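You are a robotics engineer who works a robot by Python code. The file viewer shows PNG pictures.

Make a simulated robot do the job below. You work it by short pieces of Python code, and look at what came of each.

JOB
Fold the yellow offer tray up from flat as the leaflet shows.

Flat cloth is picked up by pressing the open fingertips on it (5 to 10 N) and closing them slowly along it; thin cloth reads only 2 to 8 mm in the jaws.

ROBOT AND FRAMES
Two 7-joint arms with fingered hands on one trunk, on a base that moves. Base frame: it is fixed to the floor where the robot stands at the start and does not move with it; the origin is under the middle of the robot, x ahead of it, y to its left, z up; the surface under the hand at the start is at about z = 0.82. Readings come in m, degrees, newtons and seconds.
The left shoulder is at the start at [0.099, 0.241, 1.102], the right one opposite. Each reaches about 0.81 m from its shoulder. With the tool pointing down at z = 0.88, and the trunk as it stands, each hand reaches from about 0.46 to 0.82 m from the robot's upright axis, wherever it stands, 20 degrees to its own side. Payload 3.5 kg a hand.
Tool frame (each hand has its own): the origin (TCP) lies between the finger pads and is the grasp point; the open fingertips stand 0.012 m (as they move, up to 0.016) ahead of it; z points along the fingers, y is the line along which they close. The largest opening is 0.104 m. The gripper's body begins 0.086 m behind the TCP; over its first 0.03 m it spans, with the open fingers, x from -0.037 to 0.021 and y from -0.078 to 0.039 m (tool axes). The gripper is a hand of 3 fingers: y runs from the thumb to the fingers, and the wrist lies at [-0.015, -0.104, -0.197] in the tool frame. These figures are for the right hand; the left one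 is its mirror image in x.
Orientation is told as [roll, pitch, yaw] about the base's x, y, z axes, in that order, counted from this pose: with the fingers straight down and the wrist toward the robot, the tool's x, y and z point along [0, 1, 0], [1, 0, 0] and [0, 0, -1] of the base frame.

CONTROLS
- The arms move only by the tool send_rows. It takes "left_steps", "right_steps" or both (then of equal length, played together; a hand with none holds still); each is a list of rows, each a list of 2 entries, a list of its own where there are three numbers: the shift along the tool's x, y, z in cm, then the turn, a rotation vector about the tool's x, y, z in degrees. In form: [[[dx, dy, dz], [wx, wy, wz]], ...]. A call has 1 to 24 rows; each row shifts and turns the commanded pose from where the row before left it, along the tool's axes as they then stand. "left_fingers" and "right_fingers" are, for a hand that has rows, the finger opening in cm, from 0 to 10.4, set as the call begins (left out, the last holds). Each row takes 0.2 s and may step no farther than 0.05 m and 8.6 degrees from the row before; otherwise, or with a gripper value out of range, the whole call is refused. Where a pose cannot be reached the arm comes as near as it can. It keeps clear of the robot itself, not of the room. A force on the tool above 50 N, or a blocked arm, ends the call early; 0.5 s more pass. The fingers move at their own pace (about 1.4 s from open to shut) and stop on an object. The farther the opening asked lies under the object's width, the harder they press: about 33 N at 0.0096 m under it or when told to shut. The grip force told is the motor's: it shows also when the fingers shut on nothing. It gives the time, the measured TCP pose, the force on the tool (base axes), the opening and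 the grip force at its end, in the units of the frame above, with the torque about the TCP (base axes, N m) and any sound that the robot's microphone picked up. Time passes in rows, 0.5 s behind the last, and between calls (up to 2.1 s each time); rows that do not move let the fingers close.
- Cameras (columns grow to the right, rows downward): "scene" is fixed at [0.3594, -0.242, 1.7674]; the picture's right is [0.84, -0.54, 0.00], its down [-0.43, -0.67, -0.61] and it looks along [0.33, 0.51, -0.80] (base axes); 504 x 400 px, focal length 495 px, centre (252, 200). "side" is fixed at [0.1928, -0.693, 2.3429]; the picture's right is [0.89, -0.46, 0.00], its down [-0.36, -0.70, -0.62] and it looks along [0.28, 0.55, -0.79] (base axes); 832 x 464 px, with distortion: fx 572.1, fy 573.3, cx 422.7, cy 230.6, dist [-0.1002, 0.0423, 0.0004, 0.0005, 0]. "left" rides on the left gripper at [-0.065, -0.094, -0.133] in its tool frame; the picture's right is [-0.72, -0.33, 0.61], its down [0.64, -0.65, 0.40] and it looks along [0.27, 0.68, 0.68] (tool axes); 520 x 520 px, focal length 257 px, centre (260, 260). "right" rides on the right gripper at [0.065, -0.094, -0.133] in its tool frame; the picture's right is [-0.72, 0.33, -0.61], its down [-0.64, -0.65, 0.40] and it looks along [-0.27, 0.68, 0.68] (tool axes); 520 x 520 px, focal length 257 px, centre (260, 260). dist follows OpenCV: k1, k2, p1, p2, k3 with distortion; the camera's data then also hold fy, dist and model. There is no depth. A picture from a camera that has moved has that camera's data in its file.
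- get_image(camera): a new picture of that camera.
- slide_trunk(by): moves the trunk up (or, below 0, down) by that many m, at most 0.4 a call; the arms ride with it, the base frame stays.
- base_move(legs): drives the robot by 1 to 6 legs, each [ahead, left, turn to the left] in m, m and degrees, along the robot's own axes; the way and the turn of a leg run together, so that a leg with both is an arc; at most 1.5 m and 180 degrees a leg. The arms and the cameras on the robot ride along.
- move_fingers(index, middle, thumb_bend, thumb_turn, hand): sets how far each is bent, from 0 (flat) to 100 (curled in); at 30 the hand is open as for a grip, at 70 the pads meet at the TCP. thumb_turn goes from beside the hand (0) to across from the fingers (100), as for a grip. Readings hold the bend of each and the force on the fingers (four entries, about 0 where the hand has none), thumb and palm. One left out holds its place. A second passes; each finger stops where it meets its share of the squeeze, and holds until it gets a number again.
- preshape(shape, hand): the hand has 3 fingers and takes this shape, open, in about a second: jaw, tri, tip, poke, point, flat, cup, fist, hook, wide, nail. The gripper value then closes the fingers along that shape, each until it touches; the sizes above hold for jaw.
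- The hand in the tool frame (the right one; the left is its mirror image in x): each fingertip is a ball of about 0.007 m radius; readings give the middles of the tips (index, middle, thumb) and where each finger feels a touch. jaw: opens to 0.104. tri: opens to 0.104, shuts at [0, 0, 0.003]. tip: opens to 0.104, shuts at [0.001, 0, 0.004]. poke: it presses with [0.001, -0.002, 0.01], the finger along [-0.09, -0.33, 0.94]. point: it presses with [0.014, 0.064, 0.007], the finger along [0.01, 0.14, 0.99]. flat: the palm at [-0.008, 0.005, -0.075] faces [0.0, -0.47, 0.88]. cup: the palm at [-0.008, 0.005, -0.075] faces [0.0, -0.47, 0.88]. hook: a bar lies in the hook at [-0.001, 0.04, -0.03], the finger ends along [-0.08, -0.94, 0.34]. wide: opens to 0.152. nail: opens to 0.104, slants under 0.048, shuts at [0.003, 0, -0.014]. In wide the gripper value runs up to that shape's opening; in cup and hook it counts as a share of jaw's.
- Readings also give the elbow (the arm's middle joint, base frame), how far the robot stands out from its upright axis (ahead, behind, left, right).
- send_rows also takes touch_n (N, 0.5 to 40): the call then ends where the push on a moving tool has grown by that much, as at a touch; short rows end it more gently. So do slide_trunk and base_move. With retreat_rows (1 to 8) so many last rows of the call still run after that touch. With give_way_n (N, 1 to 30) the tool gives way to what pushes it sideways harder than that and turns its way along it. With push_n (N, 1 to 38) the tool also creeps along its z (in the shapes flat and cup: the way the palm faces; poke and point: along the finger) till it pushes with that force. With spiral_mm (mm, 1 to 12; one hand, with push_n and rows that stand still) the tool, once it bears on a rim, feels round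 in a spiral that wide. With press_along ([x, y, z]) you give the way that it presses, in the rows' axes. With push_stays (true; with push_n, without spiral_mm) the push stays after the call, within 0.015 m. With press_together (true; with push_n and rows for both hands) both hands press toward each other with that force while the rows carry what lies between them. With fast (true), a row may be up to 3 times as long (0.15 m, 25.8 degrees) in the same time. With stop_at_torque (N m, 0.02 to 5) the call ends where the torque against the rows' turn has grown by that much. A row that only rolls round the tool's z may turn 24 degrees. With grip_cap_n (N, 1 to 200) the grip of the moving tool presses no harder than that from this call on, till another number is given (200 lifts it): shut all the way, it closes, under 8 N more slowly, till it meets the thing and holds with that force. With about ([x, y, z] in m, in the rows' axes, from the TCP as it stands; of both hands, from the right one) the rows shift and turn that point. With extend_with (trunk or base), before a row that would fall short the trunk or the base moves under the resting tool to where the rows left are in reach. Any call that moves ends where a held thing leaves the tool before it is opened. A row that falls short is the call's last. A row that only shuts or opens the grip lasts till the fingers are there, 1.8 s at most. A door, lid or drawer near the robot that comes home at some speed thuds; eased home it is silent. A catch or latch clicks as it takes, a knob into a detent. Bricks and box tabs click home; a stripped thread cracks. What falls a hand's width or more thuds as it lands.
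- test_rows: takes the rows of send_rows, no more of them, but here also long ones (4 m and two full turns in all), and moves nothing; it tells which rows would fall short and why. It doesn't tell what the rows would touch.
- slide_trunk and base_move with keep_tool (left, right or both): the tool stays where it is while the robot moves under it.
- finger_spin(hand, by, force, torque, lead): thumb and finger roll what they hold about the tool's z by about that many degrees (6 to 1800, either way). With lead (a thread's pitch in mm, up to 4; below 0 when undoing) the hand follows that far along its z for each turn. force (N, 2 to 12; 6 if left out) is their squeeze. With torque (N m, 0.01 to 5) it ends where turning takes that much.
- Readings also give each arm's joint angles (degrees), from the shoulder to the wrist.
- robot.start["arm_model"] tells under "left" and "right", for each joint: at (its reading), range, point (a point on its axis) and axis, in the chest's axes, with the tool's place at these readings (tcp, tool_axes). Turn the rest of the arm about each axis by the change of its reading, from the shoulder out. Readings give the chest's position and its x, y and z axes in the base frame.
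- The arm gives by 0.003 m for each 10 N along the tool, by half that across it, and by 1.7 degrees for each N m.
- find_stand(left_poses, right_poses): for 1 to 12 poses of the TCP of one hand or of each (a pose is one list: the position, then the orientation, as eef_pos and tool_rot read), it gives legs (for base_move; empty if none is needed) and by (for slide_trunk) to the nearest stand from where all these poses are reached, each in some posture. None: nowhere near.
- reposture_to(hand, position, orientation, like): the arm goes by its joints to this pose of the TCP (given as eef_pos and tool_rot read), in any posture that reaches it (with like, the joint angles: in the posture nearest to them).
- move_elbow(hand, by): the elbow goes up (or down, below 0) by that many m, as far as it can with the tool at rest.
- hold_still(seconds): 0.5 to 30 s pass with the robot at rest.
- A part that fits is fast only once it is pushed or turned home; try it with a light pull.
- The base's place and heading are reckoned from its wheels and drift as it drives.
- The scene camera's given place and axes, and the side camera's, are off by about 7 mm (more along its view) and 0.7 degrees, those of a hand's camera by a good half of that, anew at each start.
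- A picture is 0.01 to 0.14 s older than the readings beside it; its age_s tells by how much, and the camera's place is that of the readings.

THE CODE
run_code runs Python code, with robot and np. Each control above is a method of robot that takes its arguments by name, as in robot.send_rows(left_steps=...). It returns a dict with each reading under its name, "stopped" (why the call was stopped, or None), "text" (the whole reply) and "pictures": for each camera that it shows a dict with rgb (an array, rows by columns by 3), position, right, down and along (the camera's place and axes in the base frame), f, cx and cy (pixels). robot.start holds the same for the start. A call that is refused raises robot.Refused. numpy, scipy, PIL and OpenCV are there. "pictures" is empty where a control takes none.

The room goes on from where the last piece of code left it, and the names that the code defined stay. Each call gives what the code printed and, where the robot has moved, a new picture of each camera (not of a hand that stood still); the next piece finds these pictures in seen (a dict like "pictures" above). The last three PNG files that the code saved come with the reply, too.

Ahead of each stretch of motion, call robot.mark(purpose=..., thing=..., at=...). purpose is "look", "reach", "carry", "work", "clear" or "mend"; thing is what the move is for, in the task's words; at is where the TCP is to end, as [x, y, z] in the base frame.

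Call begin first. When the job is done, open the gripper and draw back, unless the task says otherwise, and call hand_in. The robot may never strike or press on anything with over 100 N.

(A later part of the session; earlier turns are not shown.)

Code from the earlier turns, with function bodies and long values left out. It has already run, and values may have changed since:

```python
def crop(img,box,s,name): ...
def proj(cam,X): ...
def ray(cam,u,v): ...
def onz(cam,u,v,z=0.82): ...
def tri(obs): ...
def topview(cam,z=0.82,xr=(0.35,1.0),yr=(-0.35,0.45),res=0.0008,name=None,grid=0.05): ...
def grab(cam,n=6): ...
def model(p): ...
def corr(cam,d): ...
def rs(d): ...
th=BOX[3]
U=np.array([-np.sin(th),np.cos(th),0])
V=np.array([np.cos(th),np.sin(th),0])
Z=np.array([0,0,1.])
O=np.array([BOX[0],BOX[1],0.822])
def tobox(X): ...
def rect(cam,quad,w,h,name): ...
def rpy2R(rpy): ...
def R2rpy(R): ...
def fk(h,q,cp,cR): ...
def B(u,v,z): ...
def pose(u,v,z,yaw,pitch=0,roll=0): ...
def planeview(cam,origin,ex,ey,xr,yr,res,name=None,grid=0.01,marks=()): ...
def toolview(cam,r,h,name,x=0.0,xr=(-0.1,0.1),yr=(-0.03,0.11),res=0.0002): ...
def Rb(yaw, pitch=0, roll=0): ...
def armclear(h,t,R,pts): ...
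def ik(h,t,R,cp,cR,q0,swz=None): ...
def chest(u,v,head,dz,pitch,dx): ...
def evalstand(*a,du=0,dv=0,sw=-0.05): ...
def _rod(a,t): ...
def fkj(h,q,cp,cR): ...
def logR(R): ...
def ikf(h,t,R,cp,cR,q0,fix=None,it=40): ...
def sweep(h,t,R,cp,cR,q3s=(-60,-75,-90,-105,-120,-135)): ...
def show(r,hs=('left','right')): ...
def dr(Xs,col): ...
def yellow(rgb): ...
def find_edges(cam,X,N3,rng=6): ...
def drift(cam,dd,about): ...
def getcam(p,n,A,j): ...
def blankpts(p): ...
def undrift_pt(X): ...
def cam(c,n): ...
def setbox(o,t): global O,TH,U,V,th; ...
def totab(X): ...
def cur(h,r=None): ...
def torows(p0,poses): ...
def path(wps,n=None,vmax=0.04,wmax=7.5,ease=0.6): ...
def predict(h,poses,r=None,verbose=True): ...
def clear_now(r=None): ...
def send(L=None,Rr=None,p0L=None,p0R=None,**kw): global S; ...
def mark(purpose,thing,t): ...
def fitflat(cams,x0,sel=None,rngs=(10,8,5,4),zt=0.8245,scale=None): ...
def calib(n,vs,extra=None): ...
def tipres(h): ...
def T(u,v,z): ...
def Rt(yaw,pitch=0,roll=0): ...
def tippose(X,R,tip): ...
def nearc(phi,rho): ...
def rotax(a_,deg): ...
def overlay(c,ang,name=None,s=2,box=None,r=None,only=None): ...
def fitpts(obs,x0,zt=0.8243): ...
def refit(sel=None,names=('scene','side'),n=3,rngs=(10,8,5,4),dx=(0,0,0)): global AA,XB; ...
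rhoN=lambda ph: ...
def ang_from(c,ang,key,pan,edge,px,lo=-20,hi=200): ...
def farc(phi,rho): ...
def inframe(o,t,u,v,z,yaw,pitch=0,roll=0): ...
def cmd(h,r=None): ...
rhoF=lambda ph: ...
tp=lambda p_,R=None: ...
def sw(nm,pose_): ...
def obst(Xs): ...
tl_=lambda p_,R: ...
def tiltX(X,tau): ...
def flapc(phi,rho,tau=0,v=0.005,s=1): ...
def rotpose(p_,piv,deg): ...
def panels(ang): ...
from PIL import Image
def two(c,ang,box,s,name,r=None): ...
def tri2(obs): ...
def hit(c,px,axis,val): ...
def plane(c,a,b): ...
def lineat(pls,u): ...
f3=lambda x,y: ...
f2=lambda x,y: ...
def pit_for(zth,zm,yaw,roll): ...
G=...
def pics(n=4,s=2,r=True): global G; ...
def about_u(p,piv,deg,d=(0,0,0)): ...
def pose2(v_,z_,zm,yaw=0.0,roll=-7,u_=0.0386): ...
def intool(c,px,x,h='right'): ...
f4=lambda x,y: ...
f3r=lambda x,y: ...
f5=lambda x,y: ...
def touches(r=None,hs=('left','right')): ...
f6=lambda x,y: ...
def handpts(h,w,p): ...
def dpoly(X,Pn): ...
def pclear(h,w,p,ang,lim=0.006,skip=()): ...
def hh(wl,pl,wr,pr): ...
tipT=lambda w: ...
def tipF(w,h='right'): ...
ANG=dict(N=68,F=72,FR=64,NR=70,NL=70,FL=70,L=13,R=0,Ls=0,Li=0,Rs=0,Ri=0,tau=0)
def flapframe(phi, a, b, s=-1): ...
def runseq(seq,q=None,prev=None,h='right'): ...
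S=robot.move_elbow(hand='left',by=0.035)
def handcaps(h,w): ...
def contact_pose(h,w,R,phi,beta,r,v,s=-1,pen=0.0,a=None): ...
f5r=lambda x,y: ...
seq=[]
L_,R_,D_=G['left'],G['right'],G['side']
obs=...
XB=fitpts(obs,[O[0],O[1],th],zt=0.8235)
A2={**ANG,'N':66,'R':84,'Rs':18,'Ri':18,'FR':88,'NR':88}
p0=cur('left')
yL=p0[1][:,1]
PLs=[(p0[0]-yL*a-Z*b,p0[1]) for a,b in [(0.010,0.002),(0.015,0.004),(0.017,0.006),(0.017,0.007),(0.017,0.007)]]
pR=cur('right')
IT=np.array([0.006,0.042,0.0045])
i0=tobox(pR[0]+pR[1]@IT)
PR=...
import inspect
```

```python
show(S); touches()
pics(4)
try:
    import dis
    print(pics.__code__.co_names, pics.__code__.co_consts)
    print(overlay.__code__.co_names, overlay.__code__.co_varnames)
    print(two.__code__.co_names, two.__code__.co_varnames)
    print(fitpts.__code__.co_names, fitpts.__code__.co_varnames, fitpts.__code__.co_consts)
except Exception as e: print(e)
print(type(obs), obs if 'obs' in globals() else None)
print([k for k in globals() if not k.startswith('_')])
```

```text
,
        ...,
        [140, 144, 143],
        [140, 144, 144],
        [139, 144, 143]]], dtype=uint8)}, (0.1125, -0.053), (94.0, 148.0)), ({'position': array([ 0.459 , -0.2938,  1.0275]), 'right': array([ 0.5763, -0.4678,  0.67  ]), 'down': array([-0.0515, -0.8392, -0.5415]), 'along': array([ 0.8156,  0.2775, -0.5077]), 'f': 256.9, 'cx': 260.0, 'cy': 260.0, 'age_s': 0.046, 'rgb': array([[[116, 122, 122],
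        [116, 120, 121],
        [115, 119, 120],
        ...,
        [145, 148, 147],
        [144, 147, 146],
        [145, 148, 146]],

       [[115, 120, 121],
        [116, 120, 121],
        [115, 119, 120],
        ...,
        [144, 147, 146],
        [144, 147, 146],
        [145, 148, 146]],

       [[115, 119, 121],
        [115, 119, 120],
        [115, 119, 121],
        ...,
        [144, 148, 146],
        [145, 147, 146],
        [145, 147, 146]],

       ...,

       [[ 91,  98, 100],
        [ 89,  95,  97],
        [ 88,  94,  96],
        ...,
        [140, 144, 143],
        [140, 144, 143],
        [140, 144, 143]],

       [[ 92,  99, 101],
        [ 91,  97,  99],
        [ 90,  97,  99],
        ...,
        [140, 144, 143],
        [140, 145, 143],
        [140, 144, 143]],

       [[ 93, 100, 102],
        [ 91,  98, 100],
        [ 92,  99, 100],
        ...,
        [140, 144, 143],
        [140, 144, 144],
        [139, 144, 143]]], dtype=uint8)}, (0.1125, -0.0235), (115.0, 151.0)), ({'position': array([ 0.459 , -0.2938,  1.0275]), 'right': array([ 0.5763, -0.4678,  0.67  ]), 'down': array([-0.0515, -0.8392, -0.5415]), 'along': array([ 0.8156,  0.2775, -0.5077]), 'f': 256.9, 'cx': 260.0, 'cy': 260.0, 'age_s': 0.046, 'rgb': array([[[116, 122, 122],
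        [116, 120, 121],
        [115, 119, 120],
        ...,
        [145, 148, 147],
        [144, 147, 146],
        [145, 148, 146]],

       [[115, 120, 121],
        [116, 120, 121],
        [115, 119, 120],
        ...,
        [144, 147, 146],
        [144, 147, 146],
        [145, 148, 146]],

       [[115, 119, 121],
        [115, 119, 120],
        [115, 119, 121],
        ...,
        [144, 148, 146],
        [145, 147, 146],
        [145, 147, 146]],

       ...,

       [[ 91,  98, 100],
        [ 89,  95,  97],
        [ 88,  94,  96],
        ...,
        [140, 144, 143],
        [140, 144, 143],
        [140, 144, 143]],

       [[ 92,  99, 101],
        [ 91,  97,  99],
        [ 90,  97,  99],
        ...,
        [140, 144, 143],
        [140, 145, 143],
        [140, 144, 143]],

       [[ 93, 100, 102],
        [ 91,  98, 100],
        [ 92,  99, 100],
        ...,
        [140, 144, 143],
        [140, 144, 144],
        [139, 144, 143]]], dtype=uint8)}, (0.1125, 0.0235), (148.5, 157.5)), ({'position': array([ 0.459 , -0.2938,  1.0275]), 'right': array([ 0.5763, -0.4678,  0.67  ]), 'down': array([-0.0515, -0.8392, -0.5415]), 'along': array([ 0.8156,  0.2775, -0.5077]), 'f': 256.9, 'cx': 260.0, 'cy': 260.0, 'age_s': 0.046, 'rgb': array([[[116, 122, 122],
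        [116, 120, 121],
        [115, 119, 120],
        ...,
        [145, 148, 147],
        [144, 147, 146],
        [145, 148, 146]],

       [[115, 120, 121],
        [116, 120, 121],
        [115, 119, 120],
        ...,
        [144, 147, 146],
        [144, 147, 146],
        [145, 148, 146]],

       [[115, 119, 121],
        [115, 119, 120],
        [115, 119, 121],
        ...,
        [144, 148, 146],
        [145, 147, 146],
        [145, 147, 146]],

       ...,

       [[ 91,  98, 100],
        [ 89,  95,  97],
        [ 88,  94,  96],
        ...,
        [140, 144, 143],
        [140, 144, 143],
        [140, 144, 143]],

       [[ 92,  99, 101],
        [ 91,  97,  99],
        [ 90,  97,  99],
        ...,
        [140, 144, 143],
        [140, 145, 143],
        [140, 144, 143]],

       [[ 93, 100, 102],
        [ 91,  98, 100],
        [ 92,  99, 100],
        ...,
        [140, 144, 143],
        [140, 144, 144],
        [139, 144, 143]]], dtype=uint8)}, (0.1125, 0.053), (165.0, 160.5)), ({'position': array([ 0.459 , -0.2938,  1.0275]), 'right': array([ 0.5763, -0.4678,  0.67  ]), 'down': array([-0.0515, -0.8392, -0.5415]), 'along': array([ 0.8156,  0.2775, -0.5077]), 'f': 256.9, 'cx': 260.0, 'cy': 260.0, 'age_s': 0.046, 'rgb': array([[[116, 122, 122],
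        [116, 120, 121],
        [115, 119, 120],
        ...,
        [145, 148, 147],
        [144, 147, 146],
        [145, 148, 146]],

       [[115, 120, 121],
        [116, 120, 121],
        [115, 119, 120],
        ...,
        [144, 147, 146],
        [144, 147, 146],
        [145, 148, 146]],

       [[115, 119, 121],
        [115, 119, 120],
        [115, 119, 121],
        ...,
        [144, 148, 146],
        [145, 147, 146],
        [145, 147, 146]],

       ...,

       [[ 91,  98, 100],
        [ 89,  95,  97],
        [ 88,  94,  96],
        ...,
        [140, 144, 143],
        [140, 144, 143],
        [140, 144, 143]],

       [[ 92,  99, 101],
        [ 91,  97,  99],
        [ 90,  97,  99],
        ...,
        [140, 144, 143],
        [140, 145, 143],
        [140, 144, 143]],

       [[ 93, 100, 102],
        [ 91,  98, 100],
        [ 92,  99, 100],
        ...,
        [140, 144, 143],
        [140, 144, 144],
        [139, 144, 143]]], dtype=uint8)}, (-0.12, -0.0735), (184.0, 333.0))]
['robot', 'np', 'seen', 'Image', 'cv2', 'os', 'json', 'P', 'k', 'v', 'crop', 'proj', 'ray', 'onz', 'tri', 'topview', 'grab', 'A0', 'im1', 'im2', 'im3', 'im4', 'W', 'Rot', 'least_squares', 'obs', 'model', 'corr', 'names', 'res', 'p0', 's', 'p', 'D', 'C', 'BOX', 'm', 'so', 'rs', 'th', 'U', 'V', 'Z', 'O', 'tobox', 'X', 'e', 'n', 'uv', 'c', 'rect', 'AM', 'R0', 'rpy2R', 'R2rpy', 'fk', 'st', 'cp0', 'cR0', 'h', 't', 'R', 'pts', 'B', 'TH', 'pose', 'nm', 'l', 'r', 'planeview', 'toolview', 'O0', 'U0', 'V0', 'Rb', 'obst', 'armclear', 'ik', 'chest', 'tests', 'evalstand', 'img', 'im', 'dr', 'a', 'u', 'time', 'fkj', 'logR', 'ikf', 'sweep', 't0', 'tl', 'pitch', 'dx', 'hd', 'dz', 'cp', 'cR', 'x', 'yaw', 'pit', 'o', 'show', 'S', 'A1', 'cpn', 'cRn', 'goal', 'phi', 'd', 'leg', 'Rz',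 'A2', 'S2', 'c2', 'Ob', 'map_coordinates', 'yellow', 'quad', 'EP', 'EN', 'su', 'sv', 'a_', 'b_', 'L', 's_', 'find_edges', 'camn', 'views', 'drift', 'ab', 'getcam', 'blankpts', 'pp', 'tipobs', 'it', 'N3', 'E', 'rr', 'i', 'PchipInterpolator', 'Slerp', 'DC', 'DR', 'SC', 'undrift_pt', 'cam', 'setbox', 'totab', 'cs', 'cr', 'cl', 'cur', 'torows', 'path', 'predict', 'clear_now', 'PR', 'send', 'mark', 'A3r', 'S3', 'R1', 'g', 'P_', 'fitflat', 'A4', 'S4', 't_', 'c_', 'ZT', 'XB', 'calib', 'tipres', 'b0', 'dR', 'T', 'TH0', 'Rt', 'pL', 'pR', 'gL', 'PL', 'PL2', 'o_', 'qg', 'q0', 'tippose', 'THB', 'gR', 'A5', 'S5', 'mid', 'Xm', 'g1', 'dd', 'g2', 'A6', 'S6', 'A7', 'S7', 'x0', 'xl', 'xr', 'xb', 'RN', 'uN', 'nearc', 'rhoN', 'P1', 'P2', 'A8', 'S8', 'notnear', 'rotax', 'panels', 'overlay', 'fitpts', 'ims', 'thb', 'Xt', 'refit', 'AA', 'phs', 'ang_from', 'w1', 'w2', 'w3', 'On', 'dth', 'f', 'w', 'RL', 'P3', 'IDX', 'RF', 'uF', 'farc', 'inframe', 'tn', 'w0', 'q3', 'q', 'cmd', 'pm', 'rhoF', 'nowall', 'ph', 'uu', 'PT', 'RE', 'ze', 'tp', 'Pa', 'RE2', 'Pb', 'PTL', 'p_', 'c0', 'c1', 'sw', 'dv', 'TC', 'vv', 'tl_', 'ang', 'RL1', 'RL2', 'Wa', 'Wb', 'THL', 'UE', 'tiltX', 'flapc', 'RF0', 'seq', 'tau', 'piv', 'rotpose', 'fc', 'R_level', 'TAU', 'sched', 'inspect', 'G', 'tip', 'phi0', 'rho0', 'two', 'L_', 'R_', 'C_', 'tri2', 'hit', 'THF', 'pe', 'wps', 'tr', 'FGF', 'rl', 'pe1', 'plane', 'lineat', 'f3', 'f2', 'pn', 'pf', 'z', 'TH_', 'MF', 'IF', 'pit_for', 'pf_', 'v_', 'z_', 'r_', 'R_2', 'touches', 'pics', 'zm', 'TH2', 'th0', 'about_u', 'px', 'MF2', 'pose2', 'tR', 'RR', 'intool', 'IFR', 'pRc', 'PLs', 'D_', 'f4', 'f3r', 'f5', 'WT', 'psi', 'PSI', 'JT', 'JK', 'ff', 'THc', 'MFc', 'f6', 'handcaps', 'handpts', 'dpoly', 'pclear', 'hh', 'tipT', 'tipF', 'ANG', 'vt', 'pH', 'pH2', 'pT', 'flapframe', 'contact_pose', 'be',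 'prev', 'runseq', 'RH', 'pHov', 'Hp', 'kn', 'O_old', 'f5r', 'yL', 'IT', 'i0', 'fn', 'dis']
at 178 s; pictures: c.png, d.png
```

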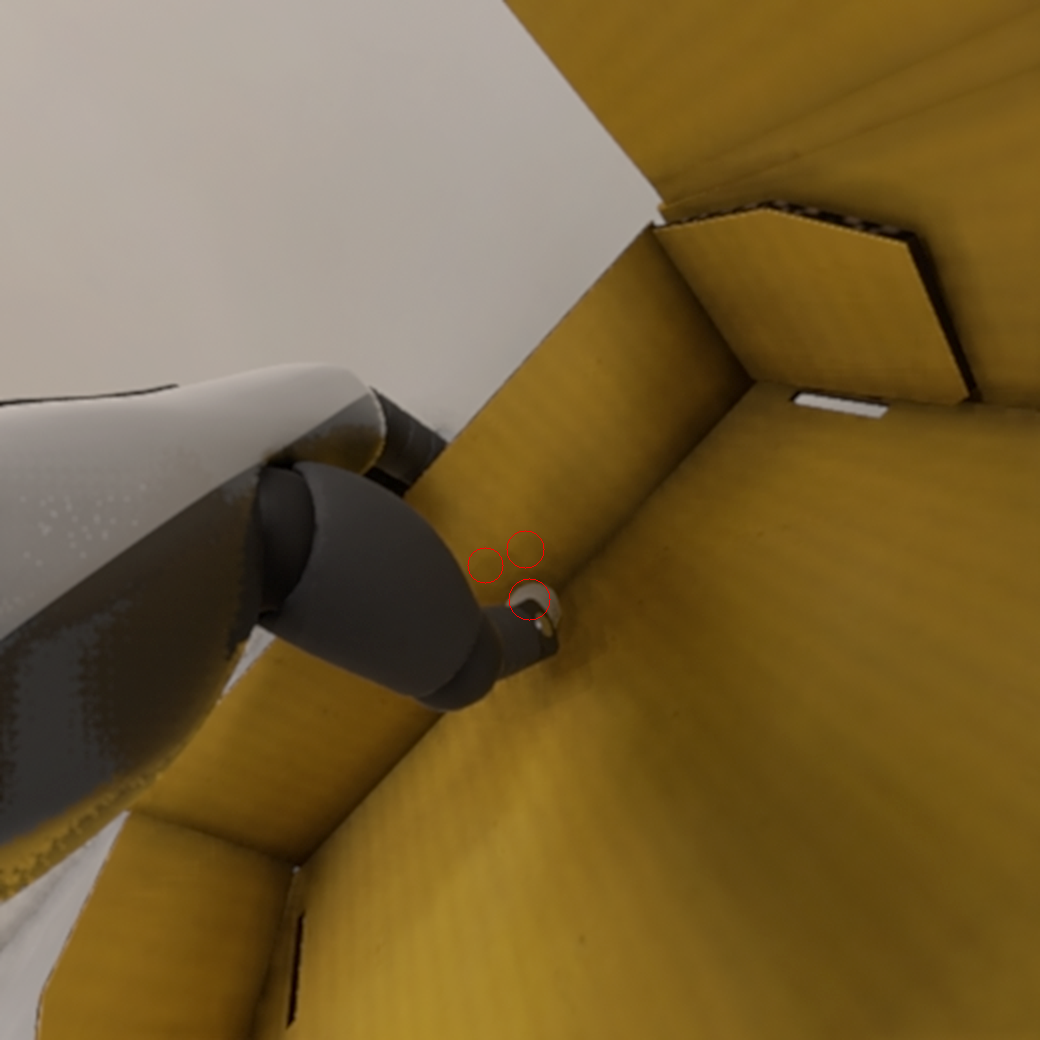

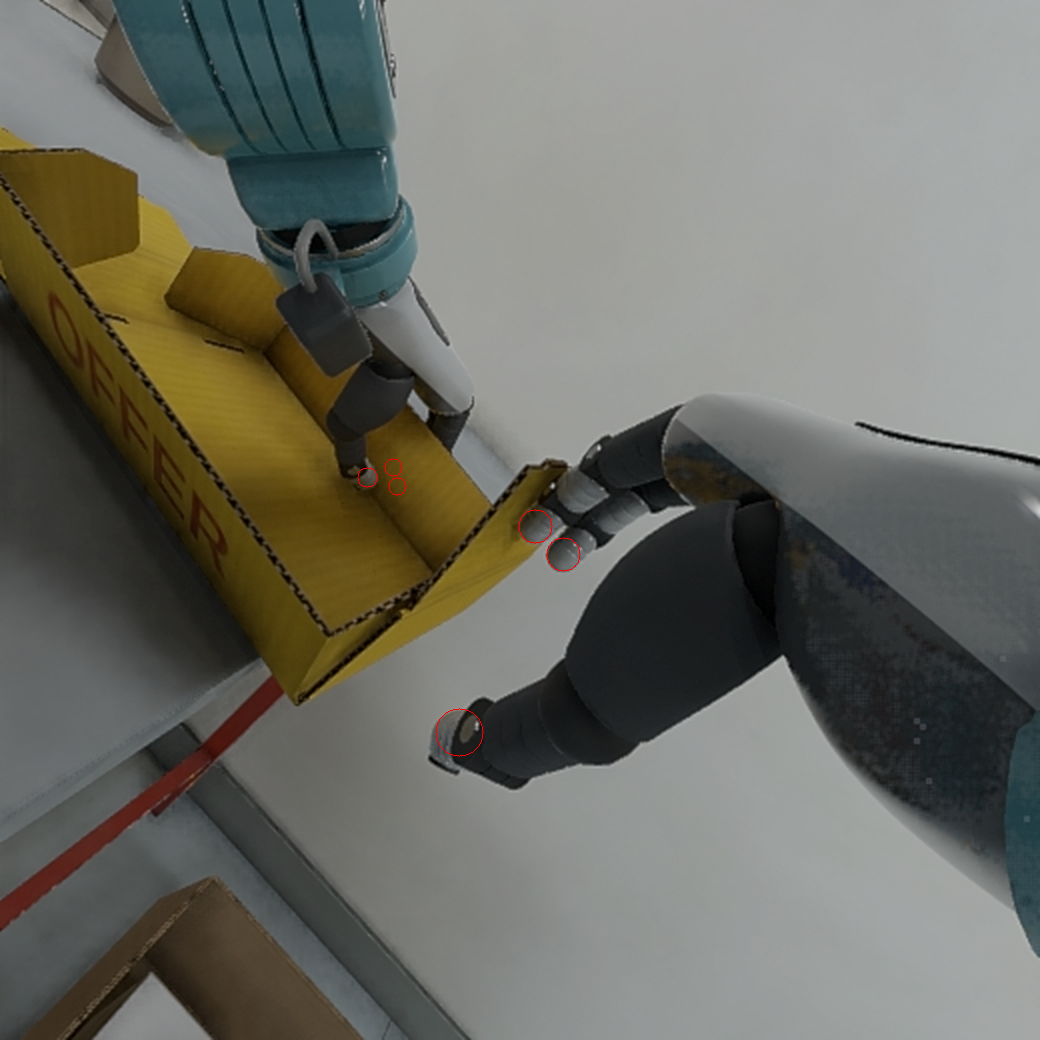

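```python
show(S); touches()
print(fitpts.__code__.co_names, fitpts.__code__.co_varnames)
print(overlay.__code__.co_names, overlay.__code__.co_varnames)
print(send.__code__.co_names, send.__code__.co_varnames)
print(S.keys())
print(type(G), G.keys())
Image.fromarray(G['scene']['rgb']).resize((1008,800),Image.LANCZOS).save('a.png')
Image.fromarray(G['side']['rgb']).resize((1664,928),Image.LANCZOS).save('b.png')
```

```text
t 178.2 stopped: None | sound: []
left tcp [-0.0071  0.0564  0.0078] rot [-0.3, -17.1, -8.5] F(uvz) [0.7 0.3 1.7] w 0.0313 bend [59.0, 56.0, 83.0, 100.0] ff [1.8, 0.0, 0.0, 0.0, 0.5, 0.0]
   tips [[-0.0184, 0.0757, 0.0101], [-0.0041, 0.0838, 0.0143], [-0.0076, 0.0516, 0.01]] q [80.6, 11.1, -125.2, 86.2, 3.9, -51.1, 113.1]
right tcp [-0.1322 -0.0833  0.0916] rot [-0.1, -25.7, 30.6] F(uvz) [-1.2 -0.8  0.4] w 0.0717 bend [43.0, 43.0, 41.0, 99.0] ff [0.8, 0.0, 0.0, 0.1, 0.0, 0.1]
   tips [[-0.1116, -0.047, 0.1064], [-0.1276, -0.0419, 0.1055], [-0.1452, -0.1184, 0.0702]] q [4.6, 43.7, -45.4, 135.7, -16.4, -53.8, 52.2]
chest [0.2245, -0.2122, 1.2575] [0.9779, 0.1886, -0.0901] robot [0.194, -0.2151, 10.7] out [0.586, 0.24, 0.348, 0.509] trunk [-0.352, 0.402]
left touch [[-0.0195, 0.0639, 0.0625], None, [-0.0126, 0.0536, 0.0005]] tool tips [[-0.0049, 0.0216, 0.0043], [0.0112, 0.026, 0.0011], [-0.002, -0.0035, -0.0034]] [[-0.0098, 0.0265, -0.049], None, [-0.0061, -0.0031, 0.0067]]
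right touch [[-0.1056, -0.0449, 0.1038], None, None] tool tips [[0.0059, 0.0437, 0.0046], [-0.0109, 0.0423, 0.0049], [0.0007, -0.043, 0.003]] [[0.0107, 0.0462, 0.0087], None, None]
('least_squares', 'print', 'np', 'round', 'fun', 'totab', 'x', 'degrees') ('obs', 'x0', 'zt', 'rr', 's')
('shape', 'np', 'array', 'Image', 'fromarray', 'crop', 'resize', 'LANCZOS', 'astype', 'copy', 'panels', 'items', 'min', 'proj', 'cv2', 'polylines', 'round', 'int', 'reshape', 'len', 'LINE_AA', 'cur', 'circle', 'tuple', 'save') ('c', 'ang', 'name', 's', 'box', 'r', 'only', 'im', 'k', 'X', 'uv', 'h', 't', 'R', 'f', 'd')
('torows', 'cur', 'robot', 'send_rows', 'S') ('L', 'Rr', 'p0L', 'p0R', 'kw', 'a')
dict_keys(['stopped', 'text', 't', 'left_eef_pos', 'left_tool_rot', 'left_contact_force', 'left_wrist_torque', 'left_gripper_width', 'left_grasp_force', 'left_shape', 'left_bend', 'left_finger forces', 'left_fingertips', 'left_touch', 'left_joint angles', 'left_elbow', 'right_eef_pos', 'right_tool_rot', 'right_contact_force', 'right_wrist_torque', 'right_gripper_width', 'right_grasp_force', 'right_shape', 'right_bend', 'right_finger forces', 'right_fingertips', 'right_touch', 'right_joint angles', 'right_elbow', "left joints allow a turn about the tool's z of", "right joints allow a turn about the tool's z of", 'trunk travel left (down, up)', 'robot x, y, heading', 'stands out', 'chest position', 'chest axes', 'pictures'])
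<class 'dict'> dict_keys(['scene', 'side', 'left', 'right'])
at 178 s; pictures: a.png, b.png
```

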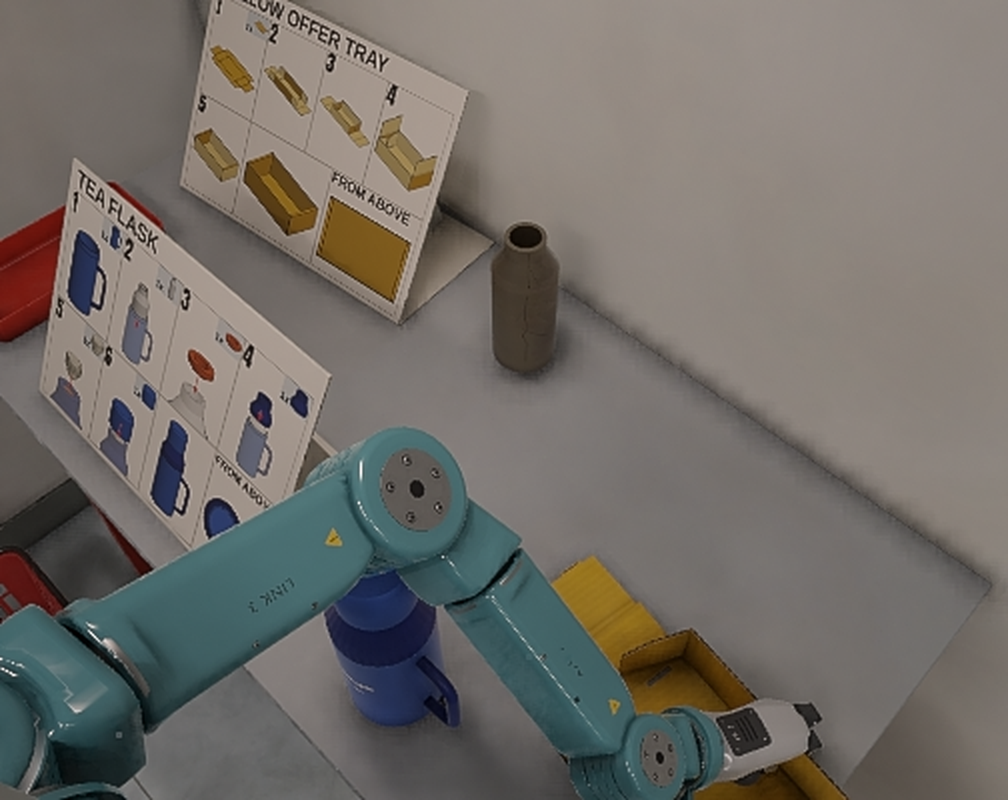

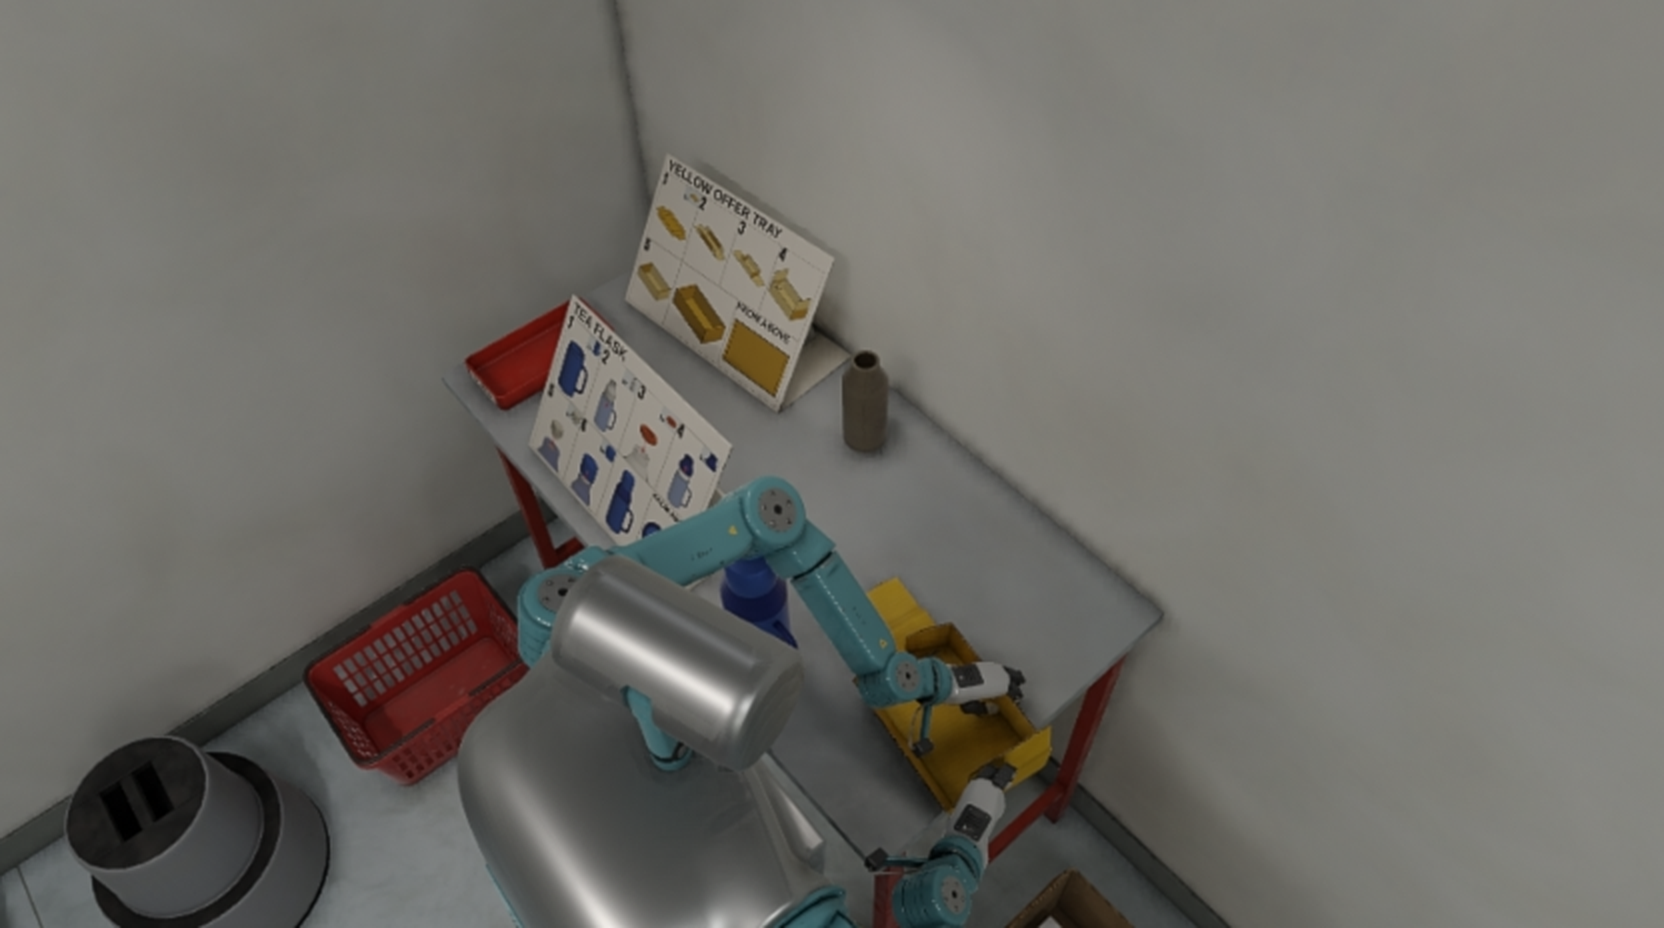

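```python
cL_,cR_=G['left'],G['right']
obs=[(cL_,(-0.1125,0.053),f2(793,399)),(cL_,(-0.1125,0.0235),f2(888,410)),(cL_,(0.1125,0.053),f2(301,914)),(cL_,(0.1125,0.0235),f2(291,1026)),
     (cR_,(0.1125,-0.0235),f2(128,320)),(cR_,(0.1125,0.0235),f2(205,341)),(cR_,(0.1125,0.053),f2(243,350)),(cR_,(-0.12,-0.0735),f2(299,704))]
th=np.arctan2(V[1],V[0])
XB=fitpts(obs,[O[0],O[1],th],zt=0.8235)
print(XB, tobox([XB[0],XB[1],0.822]), np.degrees(XB[2]-th))
```

```text
res [-0.2 -3.1 -2.1 -1.7 -0.7 -0.6 -1.1 -1.2 -2.7 -0.5 -1.6 -0.6 -0.8  0.2
 -3.2  1.7] [-0.1691 -0.1165  0.    ] 4.707073919318925
[ 0.6426 -0.1167  0.0822] [ 0.0096 -0.0137  0.    ] -4.493609526524213
at 178 s; pictures: none, as the robot has not moved
```

```python
setbox([XB[0],XB[1],0.822],XB[2])
show(S); touches()
ANG.update({'N':68,'F':90,'FR':90,'NR':88,'NL':70,'FL':70,'L':3,'R':92,'Rs':6,'Ri':7})
overlay(G['left'],ANG,'c.png',2,r=S)
overlay(G['right'],ANG,'d.png',2,r=S)
print(clear_now(S))
```

```text
t 178.2 stopped: None | sound: []
left tcp [-0.0111  0.0712  0.0078] rot [-0.3, -17.1, -8.5] F(uvz) [0.7 0.3 1.7] w 0.0313 bend [59.0, 56.0, 83.0, 100.0] ff [1.8, 0.0, 0.0, 0.0, 0.5, 0.0]
   tips [[-0.0209, 0.0914, 0.0101], [-0.006, 0.0983, 0.0143], [-0.012, 0.0665, 0.01]] q [80.6, 11.1, -125.2, 86.2, 3.9, -51.1, 113.1]
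right tcp [-0.1467 -0.0583  0.0916] rot [-0.1, -25.7, 30.6] F(uvz) [-1.2 -0.7  0.4] w 0.0717 bend [43.0, 43.0, 41.0, 99.0] ff [0.8, 0.0, 0.0, 0.1, 0.0, 0.1]
   tips [[-0.1234, -0.0236, 0.1064], [-0.139, -0.0173, 0.1055], [-0.1625, -0.0923, 0.0702]] q [4.6, 43.7, -45.4, 135.7, -16.4, -53.8, 52.2]
chest [0.2245, -0.2122, 1.2575] [0.9779, 0.1886, -0.0901] robot [0.194, -0.2151, 10.7] out [0.586, 0.24, 0.348, 0.509] trunk [-0.352, 0.402]
left touch [[-0.0229, 0.0796, 0.0625], None, [-0.0168, 0.0688, 0.0005]] tool tips [[-0.0049, 0.0216, 0.0043], [0.0112, 0.026, 0.0011], [-0.002, -0.0035, -0.0034]] [[-0.0098, 0.0265, -0.049], None, [-0.0061, -0.0031, 0.0067]]
right touch [[-0.1173, -0.0221, 0.1038], None, None] tool tips [[0.0059, 0.0437, 0.0046], [-0.0109, 0.0423, 0.0049], [0.0007, -0.043, 0.003]] [[0.0107, 0.0462, 0.0087], None, None]
left clear {'flask': 0.014} elbow [ 0.097  -0.2273  0.3466]
right clear {} elbow [-0.597  -0.5257  0.2006]
None
at 178 s; pictures: c.png, d.png
```

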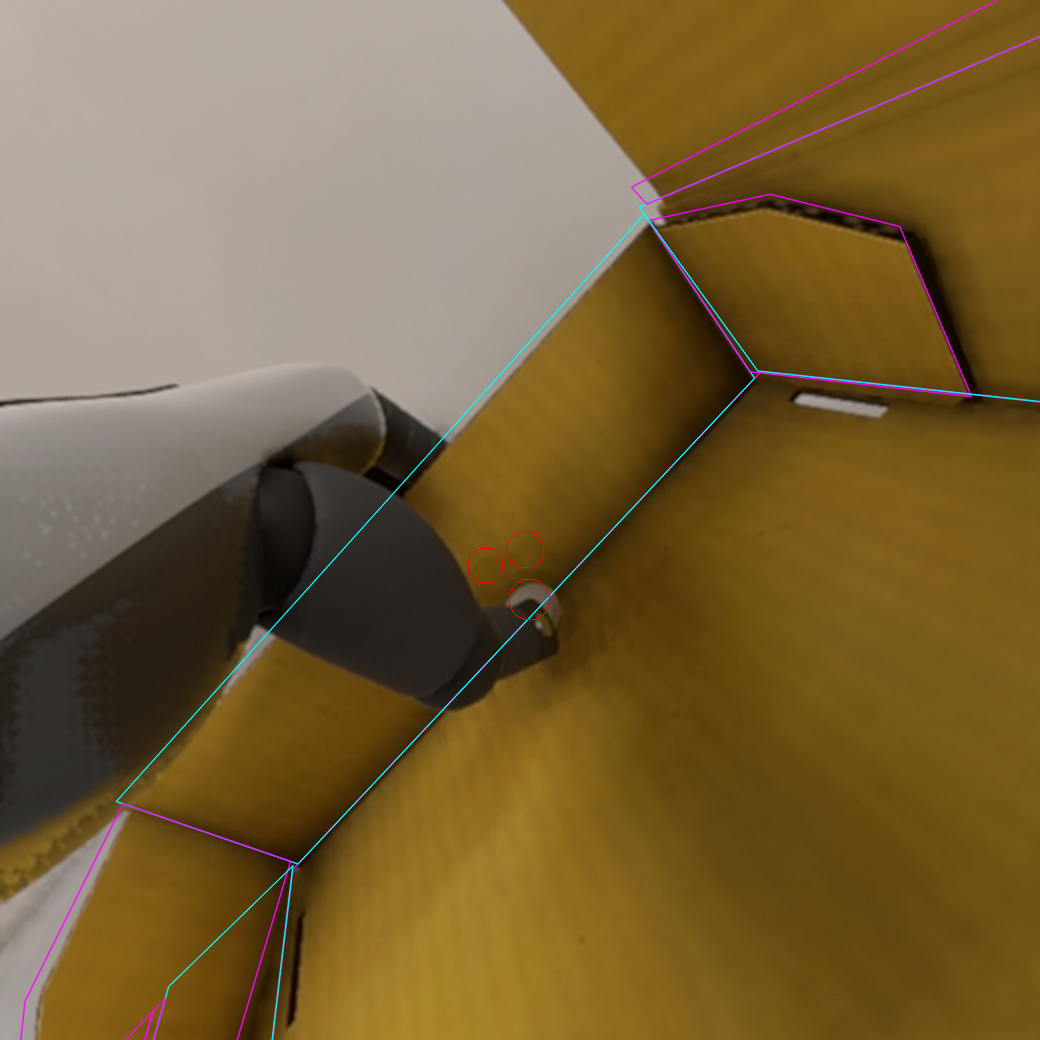

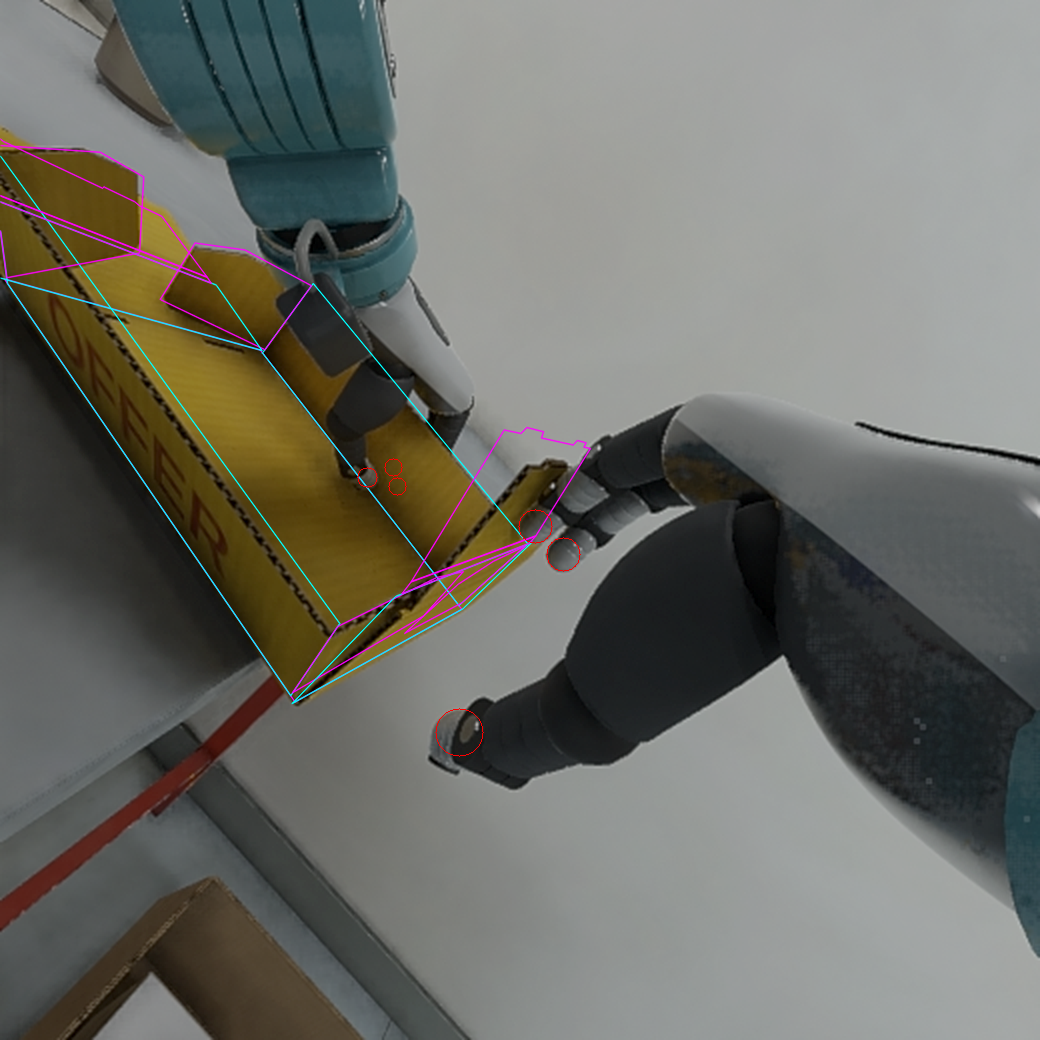

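```python
print(S['text'][:2500])
print(S['left_grasp_force'],S['right_grasp_force'],S['left_shape'],S['right_shape'])
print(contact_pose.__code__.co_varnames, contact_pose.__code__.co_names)
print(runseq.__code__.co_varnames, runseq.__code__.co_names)
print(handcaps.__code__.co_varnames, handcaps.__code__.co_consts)
print([ (s[0],s[1],np.round(tobox(s[2][0]),3)) for s in seq][:12] if isinstance(seq,list) else seq)
```

```text
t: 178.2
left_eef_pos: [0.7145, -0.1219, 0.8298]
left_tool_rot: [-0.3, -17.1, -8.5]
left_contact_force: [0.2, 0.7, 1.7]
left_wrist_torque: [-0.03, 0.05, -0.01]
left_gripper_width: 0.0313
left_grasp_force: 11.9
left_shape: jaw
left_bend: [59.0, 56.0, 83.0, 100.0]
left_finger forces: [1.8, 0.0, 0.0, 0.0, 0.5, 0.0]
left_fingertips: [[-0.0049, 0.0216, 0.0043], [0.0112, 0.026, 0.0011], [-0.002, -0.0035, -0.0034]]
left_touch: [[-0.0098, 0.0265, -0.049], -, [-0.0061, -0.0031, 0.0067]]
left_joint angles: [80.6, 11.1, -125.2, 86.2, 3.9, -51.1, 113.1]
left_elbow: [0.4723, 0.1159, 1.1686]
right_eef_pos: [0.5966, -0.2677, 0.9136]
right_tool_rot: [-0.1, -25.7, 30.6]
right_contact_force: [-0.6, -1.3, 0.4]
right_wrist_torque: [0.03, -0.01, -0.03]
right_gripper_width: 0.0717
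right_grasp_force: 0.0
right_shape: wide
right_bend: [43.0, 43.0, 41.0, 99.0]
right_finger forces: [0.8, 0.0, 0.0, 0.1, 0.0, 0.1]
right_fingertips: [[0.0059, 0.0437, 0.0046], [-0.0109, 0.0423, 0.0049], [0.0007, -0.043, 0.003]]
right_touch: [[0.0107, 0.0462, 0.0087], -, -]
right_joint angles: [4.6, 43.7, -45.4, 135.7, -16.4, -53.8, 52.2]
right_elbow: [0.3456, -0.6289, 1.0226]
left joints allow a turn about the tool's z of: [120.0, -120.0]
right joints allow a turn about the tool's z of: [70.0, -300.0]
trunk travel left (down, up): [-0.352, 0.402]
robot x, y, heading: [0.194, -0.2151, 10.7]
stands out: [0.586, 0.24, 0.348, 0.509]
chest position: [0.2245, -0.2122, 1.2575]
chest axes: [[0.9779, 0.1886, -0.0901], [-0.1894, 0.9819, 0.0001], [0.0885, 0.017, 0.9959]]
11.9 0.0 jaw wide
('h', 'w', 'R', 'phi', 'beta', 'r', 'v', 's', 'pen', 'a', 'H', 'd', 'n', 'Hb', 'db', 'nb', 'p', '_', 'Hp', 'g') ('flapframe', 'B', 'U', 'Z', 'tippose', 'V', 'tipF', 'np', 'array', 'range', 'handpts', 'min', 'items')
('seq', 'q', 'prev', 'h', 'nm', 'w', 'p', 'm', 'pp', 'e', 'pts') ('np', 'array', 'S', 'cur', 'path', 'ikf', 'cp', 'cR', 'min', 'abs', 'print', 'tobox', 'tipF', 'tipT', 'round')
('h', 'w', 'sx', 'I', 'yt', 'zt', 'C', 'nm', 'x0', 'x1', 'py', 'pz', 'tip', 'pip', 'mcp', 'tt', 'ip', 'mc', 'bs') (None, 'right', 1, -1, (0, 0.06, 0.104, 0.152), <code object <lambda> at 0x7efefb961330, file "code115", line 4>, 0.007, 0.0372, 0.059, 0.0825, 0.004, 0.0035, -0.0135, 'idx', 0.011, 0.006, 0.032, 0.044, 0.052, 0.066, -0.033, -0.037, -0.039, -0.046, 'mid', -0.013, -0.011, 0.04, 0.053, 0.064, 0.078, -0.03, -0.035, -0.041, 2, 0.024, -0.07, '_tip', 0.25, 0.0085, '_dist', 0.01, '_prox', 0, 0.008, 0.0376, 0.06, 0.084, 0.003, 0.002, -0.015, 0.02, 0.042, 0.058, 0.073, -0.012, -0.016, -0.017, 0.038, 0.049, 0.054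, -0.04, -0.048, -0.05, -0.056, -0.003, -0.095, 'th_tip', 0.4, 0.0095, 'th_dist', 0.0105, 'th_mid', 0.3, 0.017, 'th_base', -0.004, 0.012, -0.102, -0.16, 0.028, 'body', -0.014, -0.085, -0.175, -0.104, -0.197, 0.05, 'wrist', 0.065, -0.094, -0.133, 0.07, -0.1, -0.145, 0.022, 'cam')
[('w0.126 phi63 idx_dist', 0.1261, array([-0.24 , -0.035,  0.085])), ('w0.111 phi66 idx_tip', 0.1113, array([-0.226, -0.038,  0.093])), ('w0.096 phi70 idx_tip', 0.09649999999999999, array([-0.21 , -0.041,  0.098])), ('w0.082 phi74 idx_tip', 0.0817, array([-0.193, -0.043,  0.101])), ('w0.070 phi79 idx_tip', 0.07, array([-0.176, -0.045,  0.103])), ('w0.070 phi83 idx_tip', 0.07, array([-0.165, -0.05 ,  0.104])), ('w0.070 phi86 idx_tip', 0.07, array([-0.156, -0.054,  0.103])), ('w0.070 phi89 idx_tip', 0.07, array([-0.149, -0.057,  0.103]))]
at 178 s; pictures: none, as the robot has not moved
```

```python
mark('work','far long wall of the tray',S['left_eef_pos'])
S=robot.move_elbow(hand='left',by=0.035)
show(S,('left',)); clear_now(S)
S=robot.move_fingers(index=66,middle=72,hand='left')
show(S); touches(); print(S['left_grasp_force'])
pics()
```

```text
t 179.3 stopped: None | sound: []
left tcp [-0.0123  0.0706  0.0104] rot [-0.3, -18.5, -8.6] F(uvz) [0.4 1.6 9.9] w 0.018 bend [60.0, 66.0, 80.0, 100.0] ff [0.4, 0.0, 0.0, 0.0, 9.8, 0.0]
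   tips [[-0.023, 0.0888, 0.0127], [-0.0038, 0.0859, 0.0105], [-0.0121, 0.0659, 0.0087]] q [87.2, 5.1, -136.7, 86.2, 4.1, -51.3, 126.8]
chest [0.2233, -0.2127, 1.258] [0.978, 0.1886, -0.0887] robot [0.1937, -0.2151, 10.7] out [0.576, 0.24, 0.316, 0.509] trunk [-0.352, 0.402]
left clear {'flask': 0.043} elbow [ 0.0688 -0.2181  0.3717]
right clear {} elbow [-0.6002 -0.5307  0.2032]
t 180.6 stopped: None | sound: []
left tcp [-0.0126  0.0723  0.0127] rot [-0.3, -18.5, -8.7] F(uvz) [ 0.9  2.5 12.1] w 0.0073 bend [64.0, 71.0, 65.0, 100.0] ff [0.0, 4.1, 0.0, 0.0, 14.9, 0.0]
   tips [[-0.0223, 0.0854, 0.0129], [-0.0039, 0.08, 0.0123], [-0.0122, 0.0656, 0.0105]] q [87.6, 5.1, -136.6, 86.3, 4.4, -50.9, 126.6]
right tcp [-0.1463 -0.061   0.0924] rot [-0.2, -25.7, 30.7] F(uvz) [-0.5  0.2 -0.6] w 0.073 bend [43.0, 43.0, 41.0, 99.0] ff [0.7, 0.0, 0.1, 0.0, 0.0, 0.1]
   tips [[-0.1236, -0.0278, 0.106], [-0.1385, -0.02, 0.1064], [-0.1621, -0.0949, 0.071]] q [4.7, 43.8, -45.4, 135.6, -16.4, -53.7, 52.1]
chest [0.2232, -0.2127, 1.258] [0.978, 0.1887, -0.0886] robot [0.1937, -0.2151, 10.7] out [0.573, 0.24, 0.316, 0.509] trunk [-0.352, 0.402]
left touch [None, [-0.0026, 0.075, 0.0126], [-0.0156, 0.0669, 0.0018]] tool tips [[-0.0064, 0.0143, 0.0046], [0.0103, 0.0051, 0.0021], [-0.0012, -0.0069, 0.0]] [None, [0.0104, 0.0003, 0.0002], [-0.0041, -0.0078, 0.0089]]
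right touch [[-0.1172, -0.0251, 0.1025], None, None] tool tips [[0.0059, 0.0417, 0.005], [-0.0109, 0.0423, 0.0049], [0.0007, -0.043, 0.003]] [[0.0105, 0.0449, 0.0104], None, None]
9.6
at 181 s; pictures: scene, left, side, c.png, d.png
```

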